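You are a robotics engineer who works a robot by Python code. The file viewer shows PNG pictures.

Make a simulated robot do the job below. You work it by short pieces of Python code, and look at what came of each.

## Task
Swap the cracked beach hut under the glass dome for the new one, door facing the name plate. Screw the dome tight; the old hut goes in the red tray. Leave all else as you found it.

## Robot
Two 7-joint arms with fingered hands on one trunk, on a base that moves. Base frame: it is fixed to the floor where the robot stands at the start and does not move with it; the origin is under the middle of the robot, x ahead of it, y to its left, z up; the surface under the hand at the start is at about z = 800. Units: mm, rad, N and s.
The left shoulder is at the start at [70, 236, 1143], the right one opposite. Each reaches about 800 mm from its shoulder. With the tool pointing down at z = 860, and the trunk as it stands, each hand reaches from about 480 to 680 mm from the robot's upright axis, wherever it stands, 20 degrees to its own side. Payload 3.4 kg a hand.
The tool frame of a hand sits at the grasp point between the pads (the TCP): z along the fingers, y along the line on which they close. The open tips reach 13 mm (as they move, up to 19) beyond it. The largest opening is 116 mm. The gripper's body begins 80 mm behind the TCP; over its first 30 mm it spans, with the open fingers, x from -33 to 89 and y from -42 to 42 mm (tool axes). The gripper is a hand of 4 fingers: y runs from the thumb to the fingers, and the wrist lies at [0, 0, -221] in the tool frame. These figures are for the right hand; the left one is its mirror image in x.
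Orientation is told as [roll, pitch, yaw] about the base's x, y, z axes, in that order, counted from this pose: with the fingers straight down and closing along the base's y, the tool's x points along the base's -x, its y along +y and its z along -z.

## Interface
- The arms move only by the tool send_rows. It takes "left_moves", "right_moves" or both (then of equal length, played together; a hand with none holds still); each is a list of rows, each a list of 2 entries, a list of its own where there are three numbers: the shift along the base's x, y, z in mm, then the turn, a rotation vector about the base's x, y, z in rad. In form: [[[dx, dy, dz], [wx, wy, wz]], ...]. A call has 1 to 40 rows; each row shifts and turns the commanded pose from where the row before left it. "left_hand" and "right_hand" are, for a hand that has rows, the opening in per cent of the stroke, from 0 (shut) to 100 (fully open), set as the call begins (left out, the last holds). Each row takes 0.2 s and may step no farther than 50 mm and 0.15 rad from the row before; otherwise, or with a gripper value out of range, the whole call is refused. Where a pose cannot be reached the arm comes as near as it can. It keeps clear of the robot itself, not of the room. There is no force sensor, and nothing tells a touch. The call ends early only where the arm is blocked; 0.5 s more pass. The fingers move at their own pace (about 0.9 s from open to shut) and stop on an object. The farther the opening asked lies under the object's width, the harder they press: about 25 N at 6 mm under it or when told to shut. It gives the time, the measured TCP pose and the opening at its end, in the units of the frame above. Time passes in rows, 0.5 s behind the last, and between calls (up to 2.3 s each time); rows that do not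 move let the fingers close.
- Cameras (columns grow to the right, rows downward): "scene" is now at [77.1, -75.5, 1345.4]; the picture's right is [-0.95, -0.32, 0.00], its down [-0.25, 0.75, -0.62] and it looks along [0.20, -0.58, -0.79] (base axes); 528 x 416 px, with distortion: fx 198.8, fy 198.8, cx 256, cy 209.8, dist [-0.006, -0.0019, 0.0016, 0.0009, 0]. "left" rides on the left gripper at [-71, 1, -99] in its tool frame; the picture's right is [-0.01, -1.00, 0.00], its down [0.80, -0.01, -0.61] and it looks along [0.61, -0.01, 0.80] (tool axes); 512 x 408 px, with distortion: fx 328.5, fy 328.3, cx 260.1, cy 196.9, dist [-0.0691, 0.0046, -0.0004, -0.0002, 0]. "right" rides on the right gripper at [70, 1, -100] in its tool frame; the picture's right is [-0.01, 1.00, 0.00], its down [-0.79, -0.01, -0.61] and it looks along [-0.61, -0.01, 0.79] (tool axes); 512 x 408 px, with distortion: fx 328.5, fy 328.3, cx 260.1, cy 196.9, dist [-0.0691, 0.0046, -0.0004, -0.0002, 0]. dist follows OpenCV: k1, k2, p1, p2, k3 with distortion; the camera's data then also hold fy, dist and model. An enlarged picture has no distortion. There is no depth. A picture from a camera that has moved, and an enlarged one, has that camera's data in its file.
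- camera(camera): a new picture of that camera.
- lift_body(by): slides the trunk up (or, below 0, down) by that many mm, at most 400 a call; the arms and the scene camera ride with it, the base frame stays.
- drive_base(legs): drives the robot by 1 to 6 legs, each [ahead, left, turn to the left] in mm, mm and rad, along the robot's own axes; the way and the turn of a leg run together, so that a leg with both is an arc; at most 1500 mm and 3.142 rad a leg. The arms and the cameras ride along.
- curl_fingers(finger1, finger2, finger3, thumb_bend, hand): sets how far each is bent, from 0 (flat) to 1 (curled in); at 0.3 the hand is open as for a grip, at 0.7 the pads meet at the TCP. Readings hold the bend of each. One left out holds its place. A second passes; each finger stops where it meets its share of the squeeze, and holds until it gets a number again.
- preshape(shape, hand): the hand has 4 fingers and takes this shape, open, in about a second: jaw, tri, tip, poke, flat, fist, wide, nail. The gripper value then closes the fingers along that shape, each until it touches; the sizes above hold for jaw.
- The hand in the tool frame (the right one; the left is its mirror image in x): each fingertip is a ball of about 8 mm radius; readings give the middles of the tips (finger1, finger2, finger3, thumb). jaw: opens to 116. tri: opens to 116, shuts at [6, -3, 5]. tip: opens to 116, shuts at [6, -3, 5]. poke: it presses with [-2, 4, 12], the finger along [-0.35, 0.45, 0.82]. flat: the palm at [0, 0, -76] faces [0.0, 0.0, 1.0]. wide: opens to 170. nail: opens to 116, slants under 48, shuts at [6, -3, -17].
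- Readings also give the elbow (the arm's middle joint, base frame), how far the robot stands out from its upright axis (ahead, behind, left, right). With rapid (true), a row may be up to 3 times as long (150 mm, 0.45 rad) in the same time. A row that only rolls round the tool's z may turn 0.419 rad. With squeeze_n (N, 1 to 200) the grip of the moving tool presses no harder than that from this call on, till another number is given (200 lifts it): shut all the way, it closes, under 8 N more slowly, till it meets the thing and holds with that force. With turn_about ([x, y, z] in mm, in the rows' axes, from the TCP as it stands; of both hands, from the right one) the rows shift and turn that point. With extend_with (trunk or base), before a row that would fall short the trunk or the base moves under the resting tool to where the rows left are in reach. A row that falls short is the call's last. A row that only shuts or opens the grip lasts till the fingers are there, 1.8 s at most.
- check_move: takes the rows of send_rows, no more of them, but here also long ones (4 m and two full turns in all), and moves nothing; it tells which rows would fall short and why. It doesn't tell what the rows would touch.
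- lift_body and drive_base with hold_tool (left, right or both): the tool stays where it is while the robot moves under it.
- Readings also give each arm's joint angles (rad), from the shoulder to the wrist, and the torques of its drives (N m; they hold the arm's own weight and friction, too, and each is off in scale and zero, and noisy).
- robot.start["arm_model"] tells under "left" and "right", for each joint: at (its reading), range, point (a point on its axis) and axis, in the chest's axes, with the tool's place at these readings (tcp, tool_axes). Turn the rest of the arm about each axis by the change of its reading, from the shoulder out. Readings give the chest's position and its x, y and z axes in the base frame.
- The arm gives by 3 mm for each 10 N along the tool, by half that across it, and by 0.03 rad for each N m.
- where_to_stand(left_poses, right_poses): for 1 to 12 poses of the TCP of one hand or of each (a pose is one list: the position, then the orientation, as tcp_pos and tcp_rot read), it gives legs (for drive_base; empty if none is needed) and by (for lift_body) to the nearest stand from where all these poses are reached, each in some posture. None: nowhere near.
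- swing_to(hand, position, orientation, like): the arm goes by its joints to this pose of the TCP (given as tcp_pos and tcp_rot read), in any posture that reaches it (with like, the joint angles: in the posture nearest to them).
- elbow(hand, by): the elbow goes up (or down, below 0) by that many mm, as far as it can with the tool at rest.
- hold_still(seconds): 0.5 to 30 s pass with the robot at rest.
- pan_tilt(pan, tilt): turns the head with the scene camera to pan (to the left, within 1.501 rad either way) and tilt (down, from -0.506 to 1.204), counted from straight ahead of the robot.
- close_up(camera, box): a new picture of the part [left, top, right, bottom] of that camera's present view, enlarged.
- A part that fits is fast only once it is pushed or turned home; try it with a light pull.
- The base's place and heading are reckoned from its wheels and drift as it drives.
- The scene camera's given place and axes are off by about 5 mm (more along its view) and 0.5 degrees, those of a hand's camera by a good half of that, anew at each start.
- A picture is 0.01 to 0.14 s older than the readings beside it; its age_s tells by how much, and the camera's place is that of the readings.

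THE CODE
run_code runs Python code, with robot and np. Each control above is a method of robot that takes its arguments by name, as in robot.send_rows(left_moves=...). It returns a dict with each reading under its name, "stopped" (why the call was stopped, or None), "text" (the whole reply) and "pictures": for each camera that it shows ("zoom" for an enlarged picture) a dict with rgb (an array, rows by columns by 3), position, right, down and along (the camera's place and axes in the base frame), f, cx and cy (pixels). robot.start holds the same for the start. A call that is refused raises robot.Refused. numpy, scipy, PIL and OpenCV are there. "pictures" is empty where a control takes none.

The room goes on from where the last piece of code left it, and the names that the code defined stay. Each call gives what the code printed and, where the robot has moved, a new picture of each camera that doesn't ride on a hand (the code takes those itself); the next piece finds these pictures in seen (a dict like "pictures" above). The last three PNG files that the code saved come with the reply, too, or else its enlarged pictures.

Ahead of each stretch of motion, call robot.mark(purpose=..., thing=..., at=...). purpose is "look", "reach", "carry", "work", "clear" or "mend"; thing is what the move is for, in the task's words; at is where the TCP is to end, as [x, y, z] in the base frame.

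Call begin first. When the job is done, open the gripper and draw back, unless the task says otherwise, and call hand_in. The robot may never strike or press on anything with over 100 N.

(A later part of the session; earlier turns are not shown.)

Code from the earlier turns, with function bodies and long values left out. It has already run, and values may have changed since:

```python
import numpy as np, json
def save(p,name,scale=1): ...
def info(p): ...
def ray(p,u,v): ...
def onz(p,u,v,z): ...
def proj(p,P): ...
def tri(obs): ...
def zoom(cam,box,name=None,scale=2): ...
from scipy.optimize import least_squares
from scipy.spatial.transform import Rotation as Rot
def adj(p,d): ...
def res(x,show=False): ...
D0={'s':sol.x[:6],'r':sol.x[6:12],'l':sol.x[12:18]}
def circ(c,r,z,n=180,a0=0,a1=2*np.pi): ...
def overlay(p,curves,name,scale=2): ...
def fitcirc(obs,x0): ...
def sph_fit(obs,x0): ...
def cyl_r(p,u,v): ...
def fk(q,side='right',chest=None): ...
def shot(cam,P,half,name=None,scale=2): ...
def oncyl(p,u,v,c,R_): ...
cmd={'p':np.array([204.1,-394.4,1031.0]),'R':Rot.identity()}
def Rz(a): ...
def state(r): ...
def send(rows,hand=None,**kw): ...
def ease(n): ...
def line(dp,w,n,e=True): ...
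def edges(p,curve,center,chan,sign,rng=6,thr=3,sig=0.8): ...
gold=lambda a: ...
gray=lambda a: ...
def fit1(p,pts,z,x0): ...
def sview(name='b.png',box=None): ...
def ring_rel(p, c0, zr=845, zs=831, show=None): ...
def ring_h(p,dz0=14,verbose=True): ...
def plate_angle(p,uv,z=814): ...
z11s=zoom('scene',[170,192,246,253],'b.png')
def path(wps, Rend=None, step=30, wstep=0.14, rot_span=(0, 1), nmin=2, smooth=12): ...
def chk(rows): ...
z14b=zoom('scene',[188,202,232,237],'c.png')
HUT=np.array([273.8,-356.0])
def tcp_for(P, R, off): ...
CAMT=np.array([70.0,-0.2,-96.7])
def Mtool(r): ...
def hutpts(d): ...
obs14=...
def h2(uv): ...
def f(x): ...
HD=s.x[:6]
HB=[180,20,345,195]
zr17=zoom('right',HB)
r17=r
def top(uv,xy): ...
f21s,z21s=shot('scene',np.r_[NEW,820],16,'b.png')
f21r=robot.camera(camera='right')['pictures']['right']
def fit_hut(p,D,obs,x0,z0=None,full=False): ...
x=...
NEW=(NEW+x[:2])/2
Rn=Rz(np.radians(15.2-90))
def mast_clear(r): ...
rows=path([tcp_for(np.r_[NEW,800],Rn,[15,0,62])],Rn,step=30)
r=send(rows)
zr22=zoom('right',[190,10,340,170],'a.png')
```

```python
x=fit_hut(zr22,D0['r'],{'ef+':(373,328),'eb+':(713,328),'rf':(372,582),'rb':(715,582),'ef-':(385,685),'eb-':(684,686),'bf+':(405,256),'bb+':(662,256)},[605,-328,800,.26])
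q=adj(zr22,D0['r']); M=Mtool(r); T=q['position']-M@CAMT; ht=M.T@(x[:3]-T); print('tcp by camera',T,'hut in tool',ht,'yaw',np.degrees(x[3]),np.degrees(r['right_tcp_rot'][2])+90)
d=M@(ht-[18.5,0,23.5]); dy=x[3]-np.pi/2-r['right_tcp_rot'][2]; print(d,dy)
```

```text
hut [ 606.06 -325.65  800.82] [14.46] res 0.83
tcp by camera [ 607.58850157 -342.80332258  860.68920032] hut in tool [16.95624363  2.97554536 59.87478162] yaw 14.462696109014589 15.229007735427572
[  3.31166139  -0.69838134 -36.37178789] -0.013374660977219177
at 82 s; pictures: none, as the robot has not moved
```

```python
r=send(path([cmd['p']+d+[0,0,-0.3]],np.array([0,0,-0.012]),step=16)); mast_clear(r)
r=send([[[0,0,0],[0,0,0]]]*4,hand=0,squeeze_n=18)
zr23=zoom('right',HB,'a.png'); r23=r; save(zr17,'c.png',2)
```

```text
t 83.3 stopped None tcp [613.3, -343.8, 824.6] rot [0.002, 0.003, -1.313] 
 cmd [ 613.  -343.4  825.3] err [ 0.3 -0.4 -0.7] [ 0.003 -0.001  0.005] gap 42.3 
 q [-1.077, 2.302, 0.445, 1.405, 2.11, -0.946, 0.093] 
 tq [11.51, 4.03, 4.18, -2.05, -0.12, 0.06, 0.1] 
 tips [[19.2, 29.3, 5.4], [-19.5, 29.3, 4.1], [-18.5, -29.7, 3.4], [18.2, -29.6, 3.9]] elbow [359.0, -406.7, 1213.9] chest [51.8, -16.8, 1144.6]
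forearm axis to mast 90.0 elbow [ 362. -405. 1213.] wrist [ 610. -341. 1048.]
t 85.6 stopped None tcp [613.1, -344.2, 824.5] rot [0.002, 0.003, -1.313] 
 cmd [ 613.  -343.4  825.3] err [ 0.1 -0.8 -0.8] [ 0.003 -0.001  0.005] gap 17.6 
 q [-1.075, 2.3, 0.445, 1.407, 2.108, -0.944, 0.093] 
 tq [11.83, 4.2, 4.25, -2.17, -0.05, -0.03, 0.09] 
 tips [[18.2, 16.1, 3.3], [-19.9, 9.8, 2.4], [-18.5, 0.5, 2.1], [17.8, -17.6, 3.3]] elbow [359.0, -406.7, 1213.9] chest [51.9, -16.9, 1144.6]
at 86 s; pictures: scene, a.png, c.png
```

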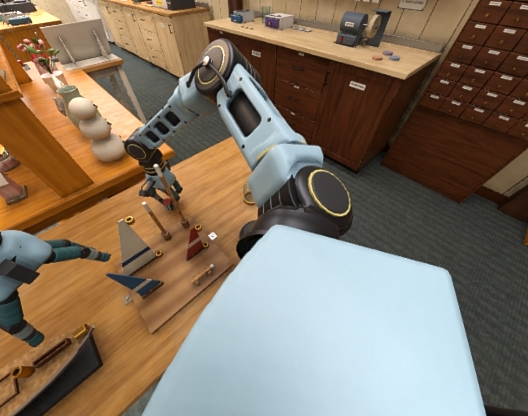

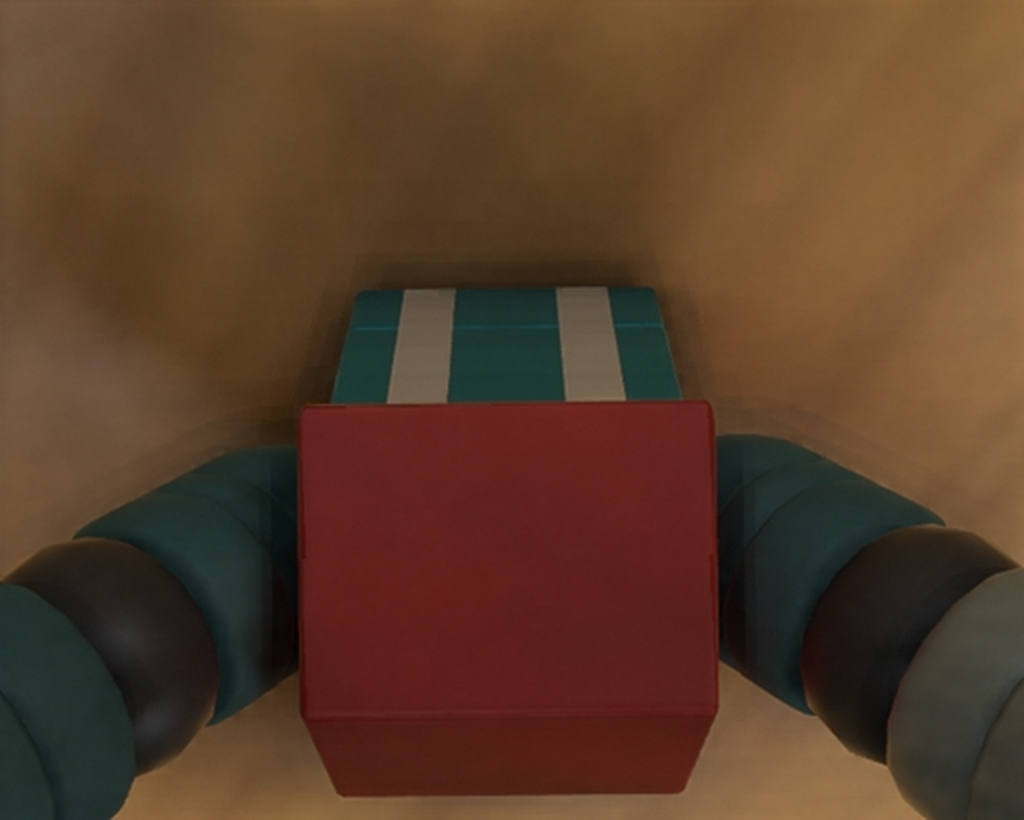

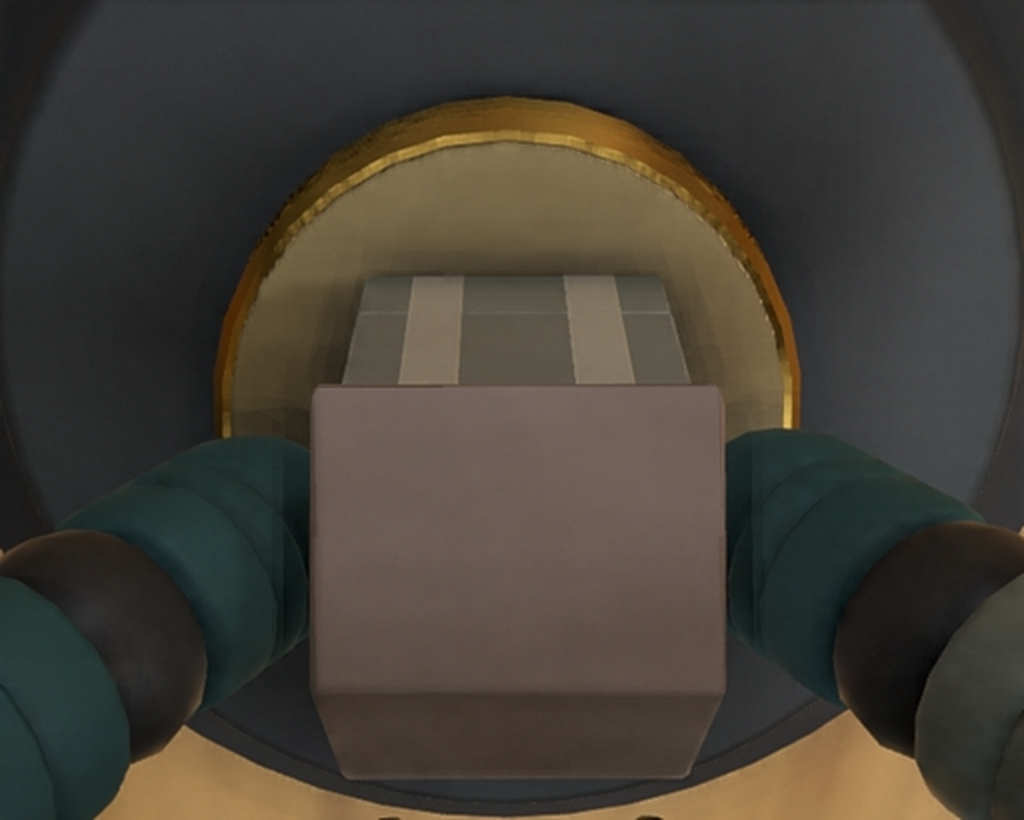

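```python
robot.mark(purpose="carry",thing="new beach hut",at=[269,-374,865])
rows=path([cmd['p']+[0,-3,50],[590,-435,935]],np.array([0,0,-0.15]),step=32,rot_span=(0.35,1),smooth=10); chk(rows)
r=send(rows); mast_clear(r)
r=robot.drive_base(legs=[[-105,25,-0.15]]); print(r['robot x, y, heading'],r['stopped'],r['right_tcp_pos'],r['right_tcp_rot'],r['left_tcp_pos'])
cmd['p']=np.array(r['right_tcp_pos'])+[0.3,-0.6,0.2]; cmd['R']=Rz(r['right_tcp_rot'][2]+0.002)
zr24=zoom('right',HB,'a.png'); z24b=zoom('scene',[186,206,234,246],'b.png'); r24=r
```

```text
8 every row is in reach
t 87.8 stopped None tcp [589.6, -436.0, 932.4] rot [0.001, 0.002, -1.469] 
 cmd [ 590. -435.  935.] err [-0.4 -1.  -2.6] [ 0.002 -0.001 -0.001] gap 17.6 
 q [-0.654, 2.086, 0.293, 1.419, 2.059, -1.241, 0.054] 
 tq [9.21, 8.72, 5.45, -2.45, 0.05, -0.03, 0.12] 
 tips [[18.2, 16.1, 3.3], [-19.9, 9.8, 2.4], [-18.5, 0.2, 0.9], [17.7, -18.1, 2.8]] elbow [297.0, -455.8, 1241.6] chest [50.7, -18.9, 1145.6]
forearm axis to mast 192.0 elbow [ 294. -456. 1241.] wrist [ 586. -435. 1157.]
[-55.9, 3.8, 0.002] None [420.1, -491.8, 931.6] [-0.001, 0.001, -1.612] [352.9, -56.6, 1019.8]
at 90 s; pictures: scene, a.png, b.png
```

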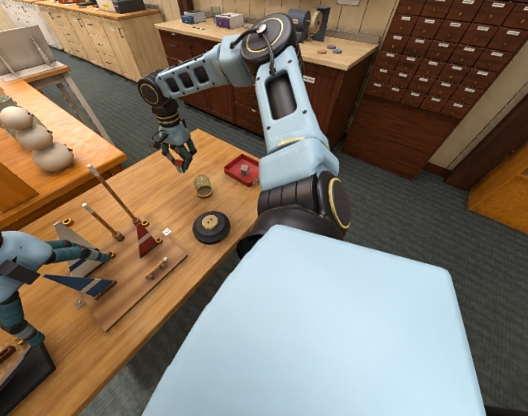

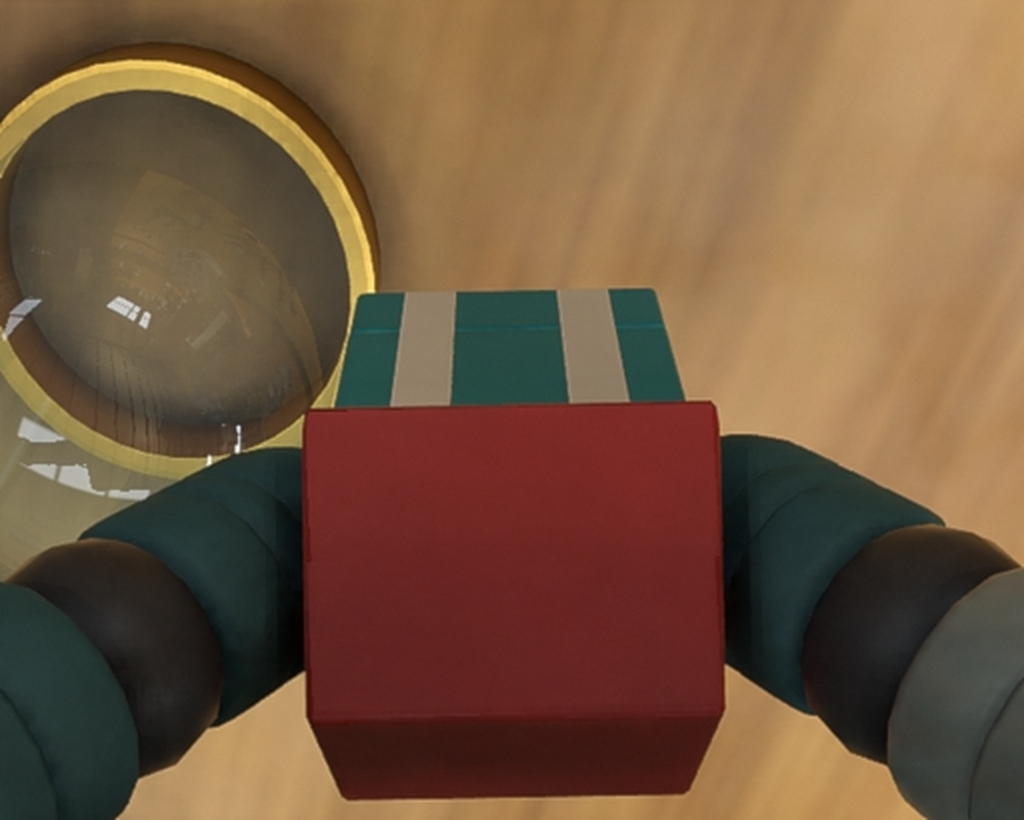

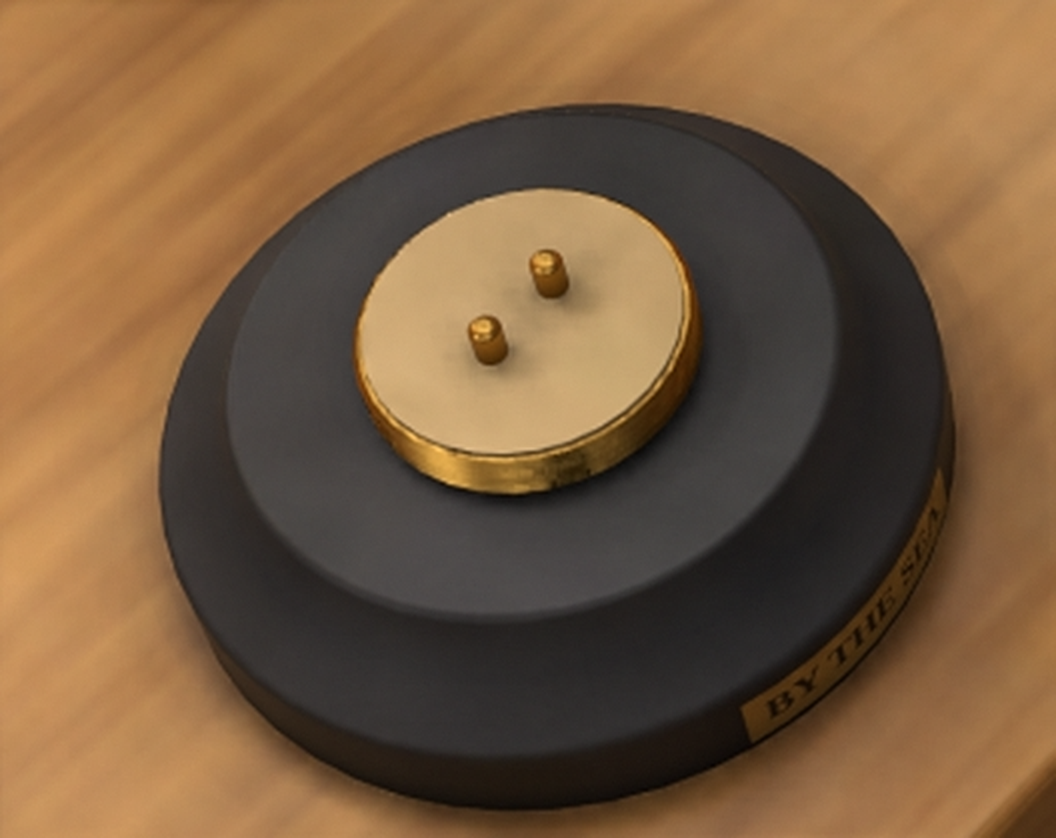

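```python
def sand(p,D,c0,z=841,rng0=10,amin=0,amax=2*np.pi):
    q=adj(p,D); x=np.r_[c0,23.9]
    for it in range(3):
        pts=edges(q,circ(x[:2],x[2],z,200,amin,amax),np.r_[x[:2],z],lambda a:a[...,2],-1,rng=[rng0,4,3][it],thr=3); x,ff=fit1(q,pts,z,x)
    print('sand',x.round(2),(abs(ff)<.15).sum(),len(pts)); return x
xs=sand(z24b,D0['s'],HUT); 
q=adj(z24b,D0['s']); p1=onz(q,491/2,350/2,841); p2=onz(q,552/2,283/2,841); print((p1+p2)/2,np.degrees(np.arctan2(*(p1-p2)[1::-1])))
print(plate_angle(z24b,(742,708)),plate_angle(z11s,(679,647)))
OB24={'ef+':(304,409),'eb+':(716,401),'rf':(307,720),'rb':(725,713),'ef-':(343,800),'eb-':(689,794),'bf+':(357,294),'bb+':(654,288)}
OB17={'ef+':(313,385),'eb+':(722,386),'rf':(310,692),'rb':(726,694),'ef-':(343,779),'eb-':(688,779),'bf+':(365,276),'bb+':(661,276)}
OB23={'ef+':(300,405),'eb+':(713,401),'rf':(301,716),'rb':(719,713),'ef-':(339,797),'eb-':(684,792),'bf+':(356,290),'bb+':(654,287)}
def inhand(p,r,obs):
    q=adj(p,D0['r']); M=Mtool(r); T=q['position']-M@CAMT
    x=fit_hut(p,D0['r'],obs,list(T+M@[18.5,0,23.5])+[r['right_tcp_rot'][2]+np.pi/2],full=True)
    Rh=Rot.from_euler('xyz',[x[4],x[5],x[3]]); Rr=Rot.from_euler('xyz',r['right_tcp_rot'])
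    print('  in tool',(M.T@(x[:3]-T)).round(2),'rel rot deg',np.degrees((Rz(-np.pi/2)*Rr.inv()*Rh).as_rotvec()).round(2)); return x
x17=inhand(zr17,r17,OB17); x23=inhand(zr23,r23,OB23); x24=inhand(zr24,r24,OB24)
s17=sand(zr17,D0['r'],x17[:2],z=x17[2],amin=np.radians(77-95),amax=np.radians(77+95))
```

```text
sand [ 274.62 -355.7    23.65] 134 185
[ 274.69610371 -355.85341435  841.        ] 77.50733691965985
(np.float64(143.1), np.float64(61.5), array([ 275. , -356. ,   45.1])) (np.float64(143.3), np.float64(60.7), array([ 273.8, -356.1,   45.4]))
hut [ 273.38 -354.46  841.27] [-1.352e+01 -1.000e-02  1.700e-01] res 0.87
  in tool [19.37 -0.44 24.22] rel rot deg [-0.01  0.46 -0.68]
hut [ 605.05 -327.94  800.5 ] [14.73  0.35  0.23] res 0.71
  in tool [18.55 -0.93 22.84] rel rot deg [ 0.17  0.34 -0.04]
hut [ 417.03 -472.91  909.9 ] [-1.78  0.22  0.71] res 0.76
  in tool [18.66 -0.37 22.84] rel rot deg [0.16 0.66 0.57]
sand [ 272.97 -354.38   23.39] 151 173
at 90 s; pictures: none, as the robot has not moved
```

```python
HT=np.array([18.66,-0.37,22.84])
Rrel=Rot.from_rotvec(np.radians([0.1,0.45,0.57]))
Rg=Rz(np.radians(-13.3))*Rrel.inv()*Rz(-np.pi/2); print(Rg.as_euler('xyz'))
end=tcp_for([275.5,-353.2,856],Rg,HT); print(end)
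rows=path([[330,-420,935],[end[0]+3,end[1]-3,915],end],Rg,step=32,rot_span=(0,0.7),smooth=10); chk(rows)
print(np.round(cmd['p']+np.cumsum([a for a,b in rows],0),1))
r=send(rows); r25=r
zr25=zoom('right',HB,'a.png'); z25b=zoom('scene',[186,202,234,242],'b.png')
```

```text
[ 7.86254128e-03 -1.70621581e-03 -1.81288026e+00]
[ 271.22091435 -371.32366659  878.87400786]
11 every row is in reach
[[ 416.3 -489.1  931.9]
 [ 405.  -480.   932.3]
 [ 388.1 -466.5  932.9]
 [ 367.2 -449.8  933.7]
 [ 343.9 -431.1  934.5]
 [ 320.2 -412.   931.4]
 [ 298.  -393.8  923.5]
 [ 279.3 -378.5  914.9]
 [ 273.  -373.1  898.4]
 [ 271.7 -371.8  884.1]
 [ 271.2 -371.3  878.9]]
t 92.3 stopped None tcp [270.1, -370.5, 880.1] rot [0.002, 0.0, -1.811] 
 cmd [ 271.2 -371.3  878.9] err [-1.1  0.8  1.2] [0.003 0.005 0.002] gap 17.6 
 q [0.106, 2.012, -0.447, 2.302, 1.707, -1.044, 0.819] 
 tq [4.45, 8.18, 4.36, -0.9, -0.11, 0.08, 0.07] 
 tips [[18.2, 16.1, 3.3], [-19.9, 9.8, 2.4], [-18.5, 0.2, 0.9], [18.8, -18.0, 4.4]] elbow [31.9, -487.9, 1247.7] chest [-54.3, -2.2, 1144.4]
at 92 s; pictures: scene, a.png, b.png
```

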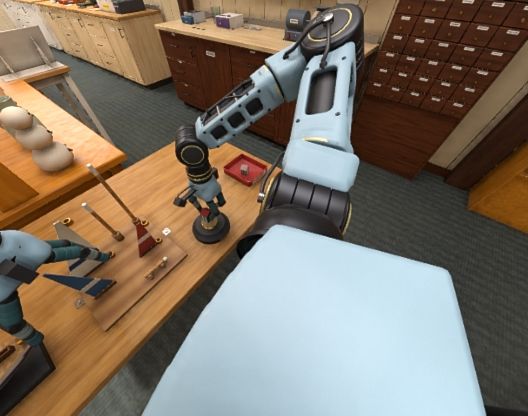

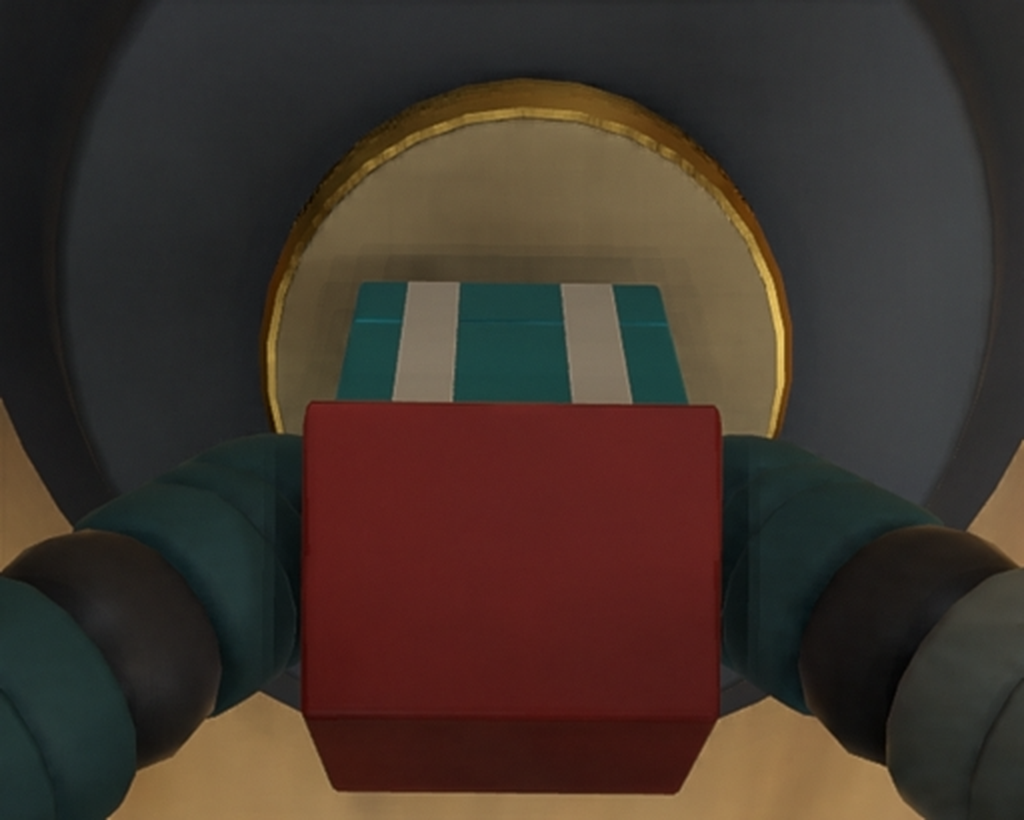

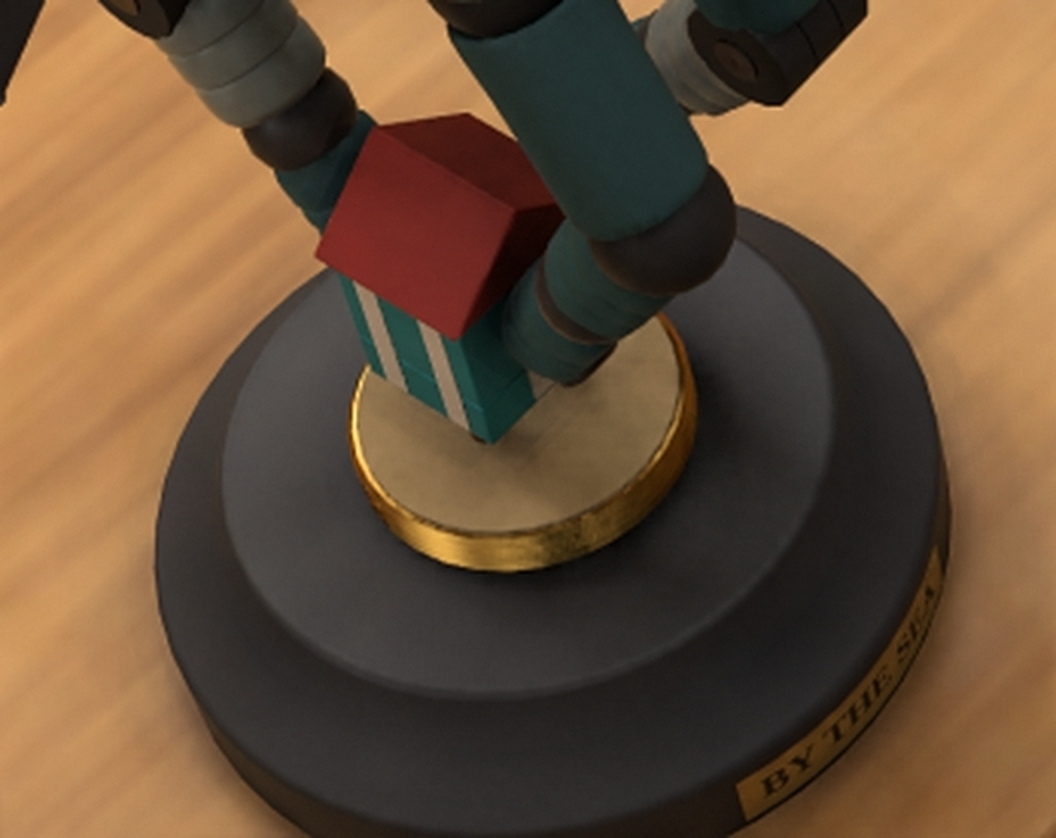

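```python
def ped(p,c0,z0,show=None):
    q=adj(p,D0['r']); a0,a1=np.radians(77-100),np.radians(77+100); out=[]; cur=[]
    for nm,R_,dz,ch,thr,aa in (('sand',23.4,0,lambda a:a[...,2]-0.55*a[...,0],1.5,(a0,a1)),('step',45.1,-10,gray,1.0,(a0,a1))):
        x=np.r_[c0,R_]; z=z0+dz
        for it in range(3):
            pts=edges(q,circ(x[:2],x[2],z,200,*aa),np.r_[x[:2],z],ch,-1,rng=[9,4,2.5][it],thr=thr); x,ff=fit1(q,pts,z,x)
        print(' ',nm,x.round(2),(abs(ff)<.15).sum(),len(pts)); out.append(np.r_[x,z]); cur.append(circ(x[:2],x[2],z,120))
    if show: overlay(q,cur,show)
    return out,np.array(q['position'])
ref,o17=ped(zr17,x17[:2],x17[2],'c.png')
def ped_pos(p,c0,show=None):
    out,o=ped(p,c0,841,show); Ps=[]
    for a,b in zip(out,ref):
        P=o+(np.r_[a[:2],a[3]]-o)*b[2]/a[2]; Ps.append(P+(x17[:3]-np.r_[b[:2],b[3]]))
    print('  seat',np.round(Ps,2)); return np.array(Ps)
OB25={'ef+':(307,401),'eb+':(718,406),'rf':(302,716),'rb':(719,721),'ef-':(335,791),'eb-':(678,795),'bf+':(360,281),'bb+':(658,284)}
x25=inhand(zr25,r25,OB25); Ps=ped_pos(zr25,x25[:2]+[1,0],'a.png'); print(Ps-x25[:3])
```

```text
sand [ 272.95 -354.2    23.3 ] 162 180
  step [ 273.08 -354.59   44.83] 61 76
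hut [ 271.04 -351.2   858.68] [-14.99   1.35   0.32] res 1.39
  in tool [19.35 -0.74 22.91] rel rot deg [ 1.36  0.42 -1.23]
  sand [ 272.3  -353.25   23.27] 165 179
  step [ 272.42 -354.05   45.27] 82 106
  seat [[ 272.71 -353.55  840.86]
 [ 272.82 -353.42  842.44]]
[[  1.67872798  -2.35158905 -17.82126083]
 [  1.78675081  -2.21626997 -16.24149695]]
at 92 s; pictures: c.png, a.png
```

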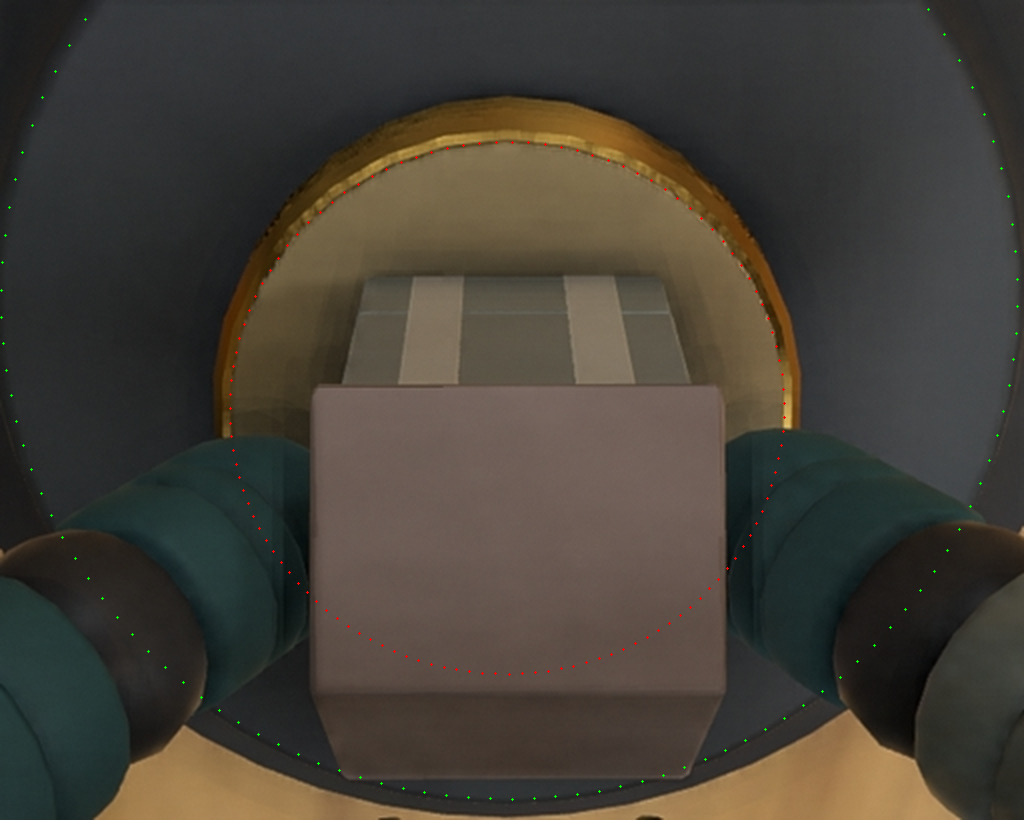

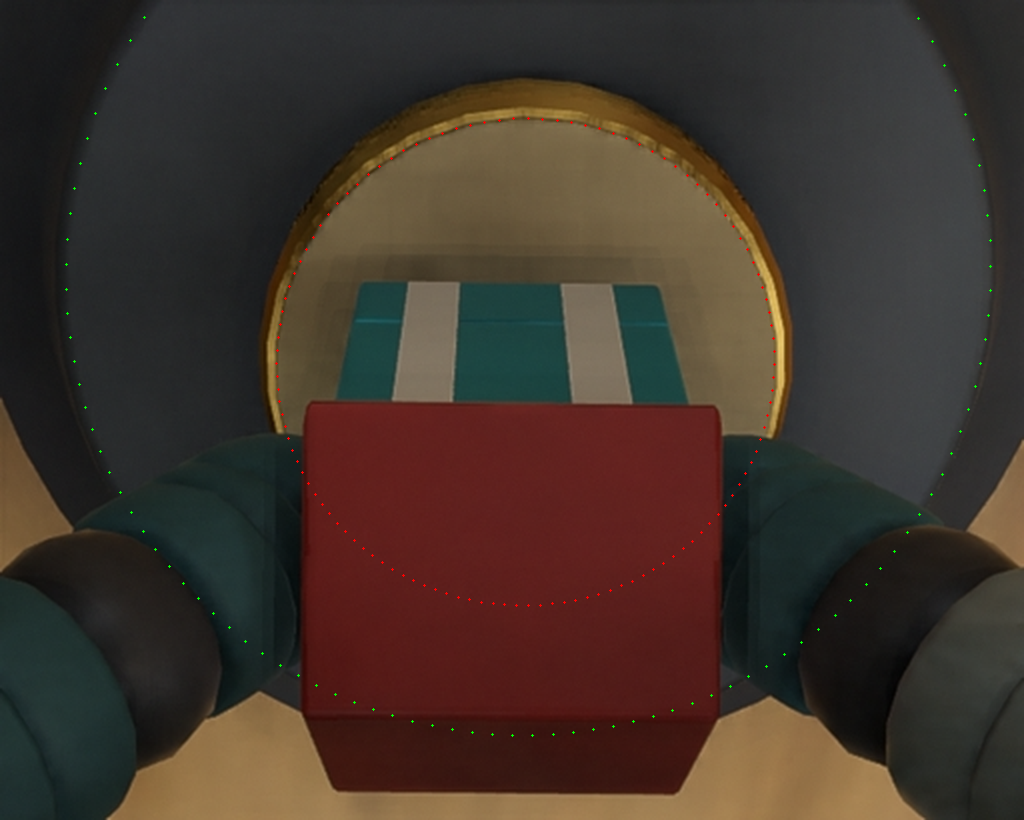

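```python
def about(pt_tool,r,dp,w):
    v=Mtool(r)@np.array(pt_tool); return np.array(dp)+v-Rot.from_rotvec(w).apply(v)
w=np.radians(-1.1)*np.array([0.973,-0.233,0])+np.radians([0,0,1.5])
d=about([19.35,-0.74,22.9],r25,[1.65,-2.25,-8.8],w); print(d)
r=send(line(d,w,3,False)); r26=r
zr26=zoom('right',HB,'a.png'); z26b=zoom('scene',[186,202,234,242],'b.png')
```

```text
[ 2.24527882 -1.91380662 -8.43269296]
t 93.2 stopped None tcp [273.6, -371.9, 872.0] rot [0.01, -0.015, -1.788] 
 cmd [ 273.5 -373.2  870.4] err [0.1 1.3 1.6] [ 0.005 -0.003 -0.001] gap 17.6 
 q [0.066, 1.984, -0.424, 2.293, 1.656, -1.047, 0.82] 
 tq [4.65, 8.2, 4.73, -0.88, -0.11, -0.08, 0.07] 
 tips [[18.2, 16.1, 3.3], [-19.9, 9.8, 2.4], [-18.5, 0.2, 0.9], [18.8, -18.0, 4.4]] elbow [36.5, -490.4, 1244.7] chest [-54.2, -2.3, 1144.4]
at 93 s; pictures: scene, a.png, b.png
```

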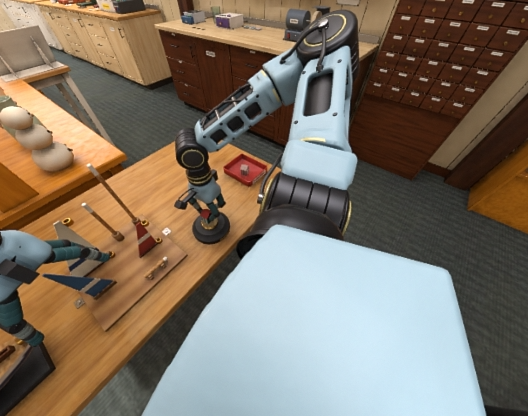

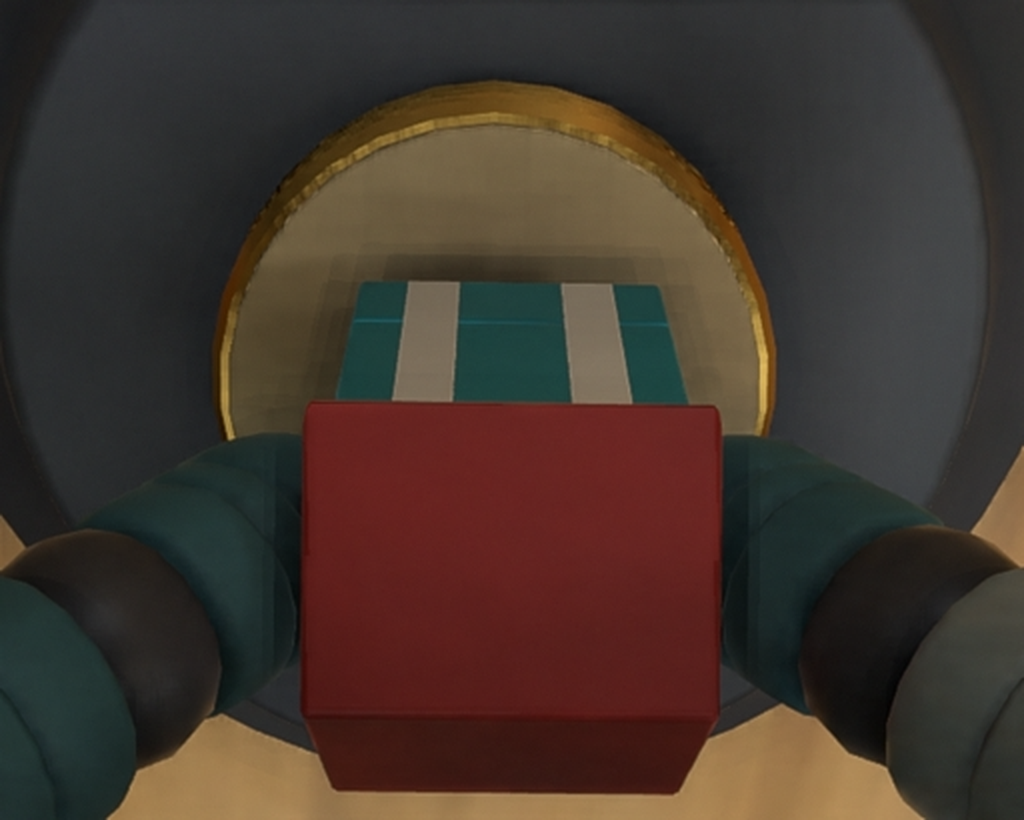

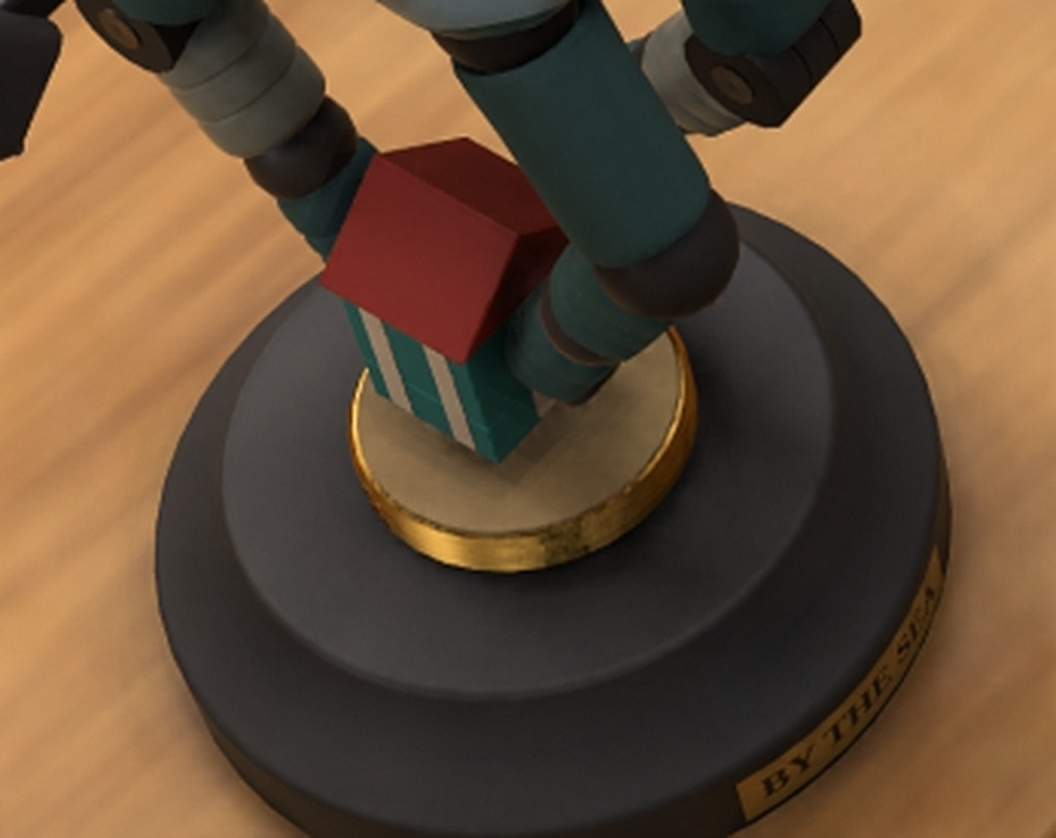

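```python
x26=inhand(zr26,r26,OB25); Ps=ped_pos(zr26,x26[:2]); print(Ps-x26[:3])
```

```text
hut [ 273.99 -352.57  849.99] [-13.64   0.56  -0.06] res 1.39
  in tool [19.47 -0.91 22.97] rel rot deg [ 1.41  0.51 -1.21]
  sand [ 272.87 -352.68   23.31] 165 193
  step [ 272.97 -353.38   45.23] 75 105
  seat [[ 273.31 -352.9   841.07]
 [ 273.37 -352.79  842.21]]
[[-0.67738688 -0.33554123 -8.91666963]
 [-0.61631143 -0.2237923  -7.77554958]]
at 93 s; pictures: none, as the robot has not moved
```

```python
robot.mark(purpose="work",thing="new beach hut",at=[273,-372,862])
r=send([[[-0.8,-0.25,-1.5],[0,0,0]],[[0,0,-2],[0,0,0]],[[0,0,-2],[0,0,0]]]); r27=r
zr27=zoom('right',HB,'a.png'); z27b=zoom('scene',[186,202,234,242],'b.png'); Ps=ped_pos(zr27,x26[:2]); x27=inhand(zr27,r27,OB25); print(Ps-x27[:3])
```

```text
t 94.5 stopped None tcp [270.7, -372.8, 865.6] rot [0.008, -0.013, -1.787] 
 cmd [ 272.7 -373.5  864.9] err [-2.   0.7  0.7] [ 0.008 -0.002 -0.   ] gap 17.3 
 q [0.058, 1.979, -0.438, 2.295, 1.637, -1.031, 0.827] 
 tq [5.08, 8.71, 3.94, -0.67, -0.1, -0.19, 0.09] 
 tips [[19.1, 17.0, 2.6], [-19.9, 9.8, 2.4], [-18.5, 0.2, 0.9], [17.9, -17.5, 4.2]] elbow [35.7, -490.2, 1243.3] chest [-54.2, -2.0, 1144.5]
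  sand [ 273.93 -353.04   23.32] 153 172
  step [ 274.04 -353.66   44.92] 59 78
  seat [[ 274.37 -353.24  841.13]
 [ 274.35 -353.43  841.25]]
hut [ 273.27 -353.45  842.88] [-13.56   0.55  -0.16] res 1.39
  in tool [19.21 -0.43 22.87] rel rot deg [ 1.29  0.3  -1.17]
[[ 1.09455821  0.21323671 -1.75326986]
 [ 1.08368609  0.02551823 -1.63672521]]
at 94 s; pictures: scene, a.png, b.png
```

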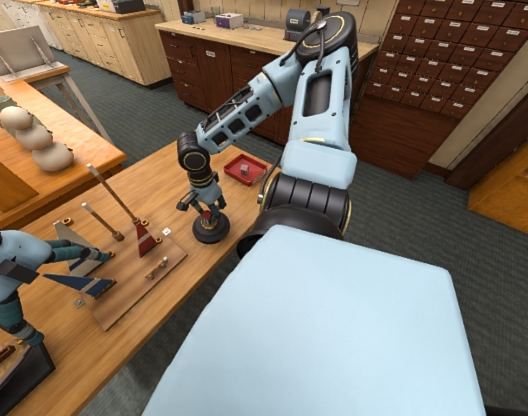

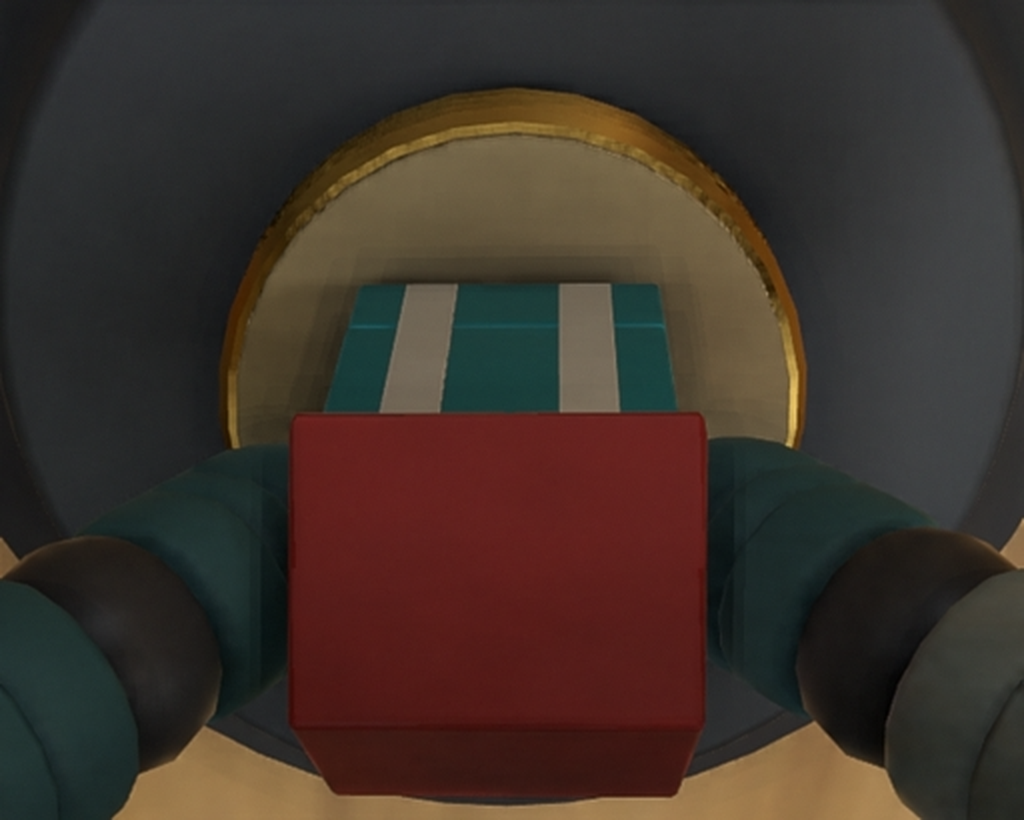

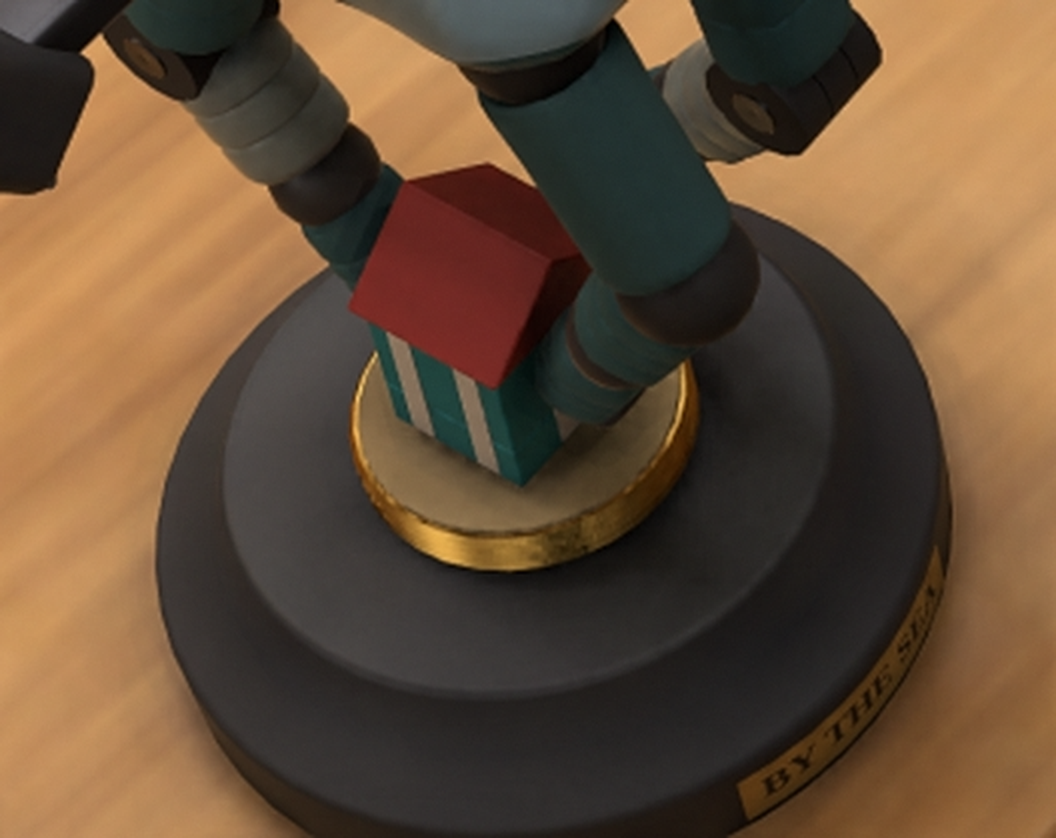

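```python
r=send([[[0.9,0,-1.6],[0,0,0]],[[0,0,-1.6],[0,0,0]],[[0,0,-1.4],[0,0,0]]]); r28=r
zr28=zoom('right',HB,'a.png'); z28b=zoom('scene',[186,202,234,242],'b.png'); Ps=ped_pos(zr28,x26[:2])
```

```text
t 95.4 stopped None tcp [271.3, -371.9, 863.7] rot [0.01, -0.016, -1.785] 
 cmd [ 273.6 -373.5  860.3] err [-2.3  1.6  3.4] [ 0.004 -0.003  0.002] gap 17.3 
 q [0.044, 1.969, -0.429, 2.29, 1.623, -1.037, 0.834] 
 tq [3.23, 8.39, 2.93, -0.98, -0.33, -0.23, 0.07] 
 tips [[18.9, 16.0, 4.6], [-19.9, 9.8, 2.4], [-18.5, 0.2, 0.9], [17.9, -17.5, 4.2]] elbow [39.6, -490.2, 1239.3] chest [-55.6, -1.2, 1143.9]
  sand [ 273.97 -353.95   23.26] 152 184
  step [ 274.06 -354.42   45.06] 45 53
  seat [[ 274.39 -354.28  840.83]
 [ 274.41 -354.03  841.65]]
at 95 s; pictures: scene, a.png, b.png
```

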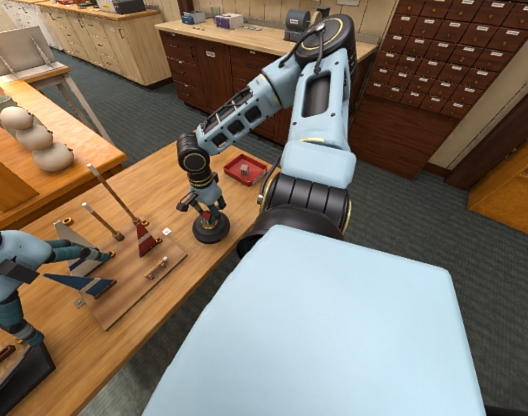

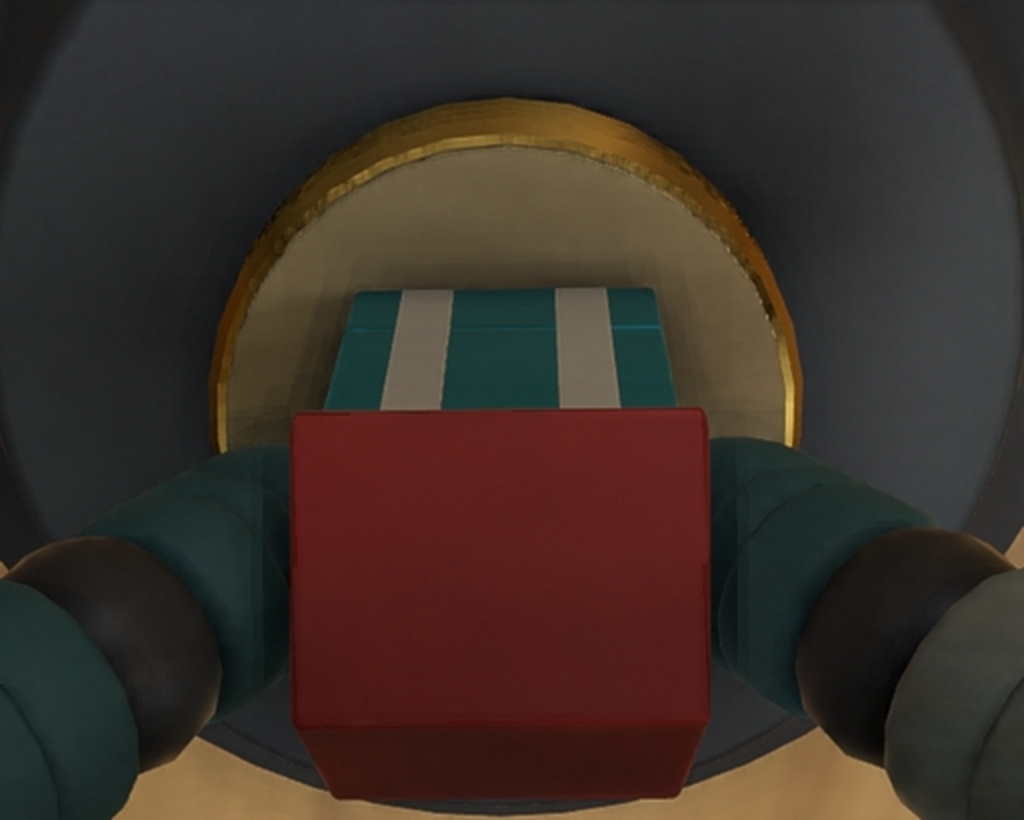

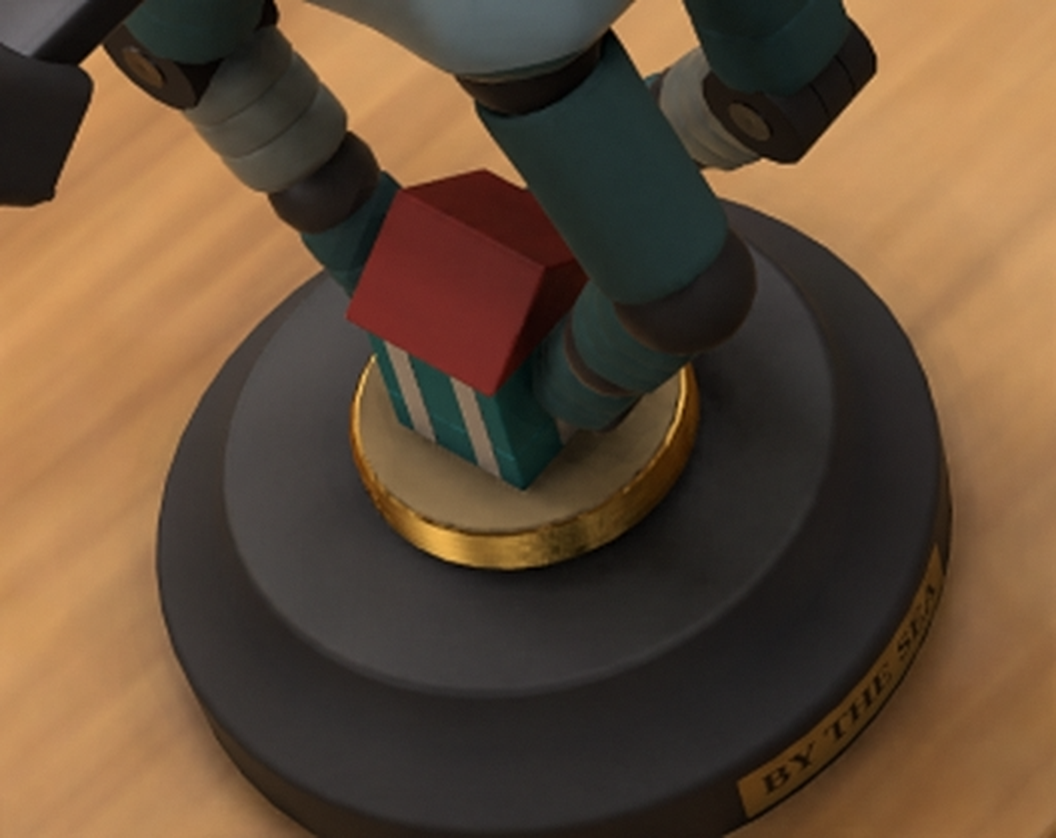

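```python
OB28={'ef+':(293,411),'eb+':(707,407),'rf':(293,727),'rb':(711,724),'ef-':(333,800),'eb-':(680,798),'bf+':(354,291),'bb+':(653,288)}
x28=inhand(zr28,r28,OB28); print(Ps-x28[:3])
xs=sand(z28b,D0['s'],HUT); xh=fit_hut(z28b,D0['s'],{'rb':(402,189),'rf':(545,268),'eb+':(347,317),'ef+':(495,396),'eb-':(485,170),'bf+':(526,491),'bb+':(401,424)},[274,-356,841,-.23],841)
xs0=sand(z14b,D0['s'],HUT); xh0=fit_hut(z14b,D0['s'],obs14,[274,-356,841,-.23],841); print(xh[:2]-xs[:2],xh0[:2]-xs0[:2])
```

```text
hut [ 273.85 -354.53  841.85] [-11.91   0.05  -0.9 ] res 1.04
  in tool [18.9  -0.65 22.26] rel rot deg [ 0.97 -0.33  0.35]
[[ 0.54214512  0.24499996 -1.02144516]
 [ 0.56811471  0.49254788 -0.19843385]]
sand [ 274.06 -355.99   24.41] 50 121
hut [ 273.59 -356.16  841.02] [-12.14] res 1.84
sand [ 273.89 -356.35   23.82] 88 137
hut [ 273.88 -356.37  840.97] [-12.74] res 0.78
[-0.47340709 -0.17131356] [-0.017113   -0.02513406]
at 95 s; pictures: none, as the robot has not moved
```

```python
r=send([[[0.5,0.3,-1.8],[0,0,0]]]); zr29=zoom('right',HB,'c.png')
robot.mark(purpose="clear",thing="new beach hut",at=[273,-373,910])
r=send([[[0,0,3.5],[0,0,0]],[[0,0,0],[0,0,0]]],hand=40); r30=r
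zr30=zoom('right',HB,'a.png'); z30b=zoom('scene',[186,202,234,242],'b.png'); Ps=ped_pos(zr30,x26[:2])
```

```text
t 96.0 stopped None tcp [272.3, -372.6, 863.4] rot [0.008, -0.015, -1.785] 
 cmd [ 274.1 -373.2  858.5] err [-1.8  0.6  4.9] [ 0.006 -0.002  0.002] gap 17.1 
 q [0.037, 1.96, -0.421, 2.286, 1.62, -1.042, 0.836] 
 tq [2.7, 7.07, 3.05, -0.44, -0.19, 0.12, 0.11] 
 tips [[18.9, 16.0, 4.6], [-19.9, 9.8, 2.4], [-18.5, 0.2, 0.9], [17.9, -17.5, 4.2]] elbow [39.1, -489.3, 1237.5] chest [-56.1, -1.7, 1143.9]
t 97.0 stopped None tcp [272.3, -371.7, 862.2] rot [0.01, -0.019, -1.787] 
 cmd [ 274.1 -373.2  862. ] err [-1.8  1.5  0.2] [ 0.001 -0.003 -0.   ] gap 47.0 
 q [0.037, 1.962, -0.421, 2.292, 1.611, -1.042, 0.845] 
 tq [4.56, 9.02, 4.66, -0.38, -0.09, -0.04, 0.1] 
 tips [[19.4, 31.1, 4.8], [-18.8, 27.8, 4.5], [-19.1, -27.6, 3.7], [18.0, -33.2, 4.3]] elbow [37.6, -492.3, 1238.8] chest [-54.3, -1.2, 1143.8]
  sand [ 274.3  -353.22   23.36] 189 196
  step [ 274.41 -353.53   44.93] 32 36
  seat [[ 274.76 -353.32  841.33]
 [ 274.74 -353.29  841.28]]
at 97 s; pictures: scene, c.png, a.png, b.png
```

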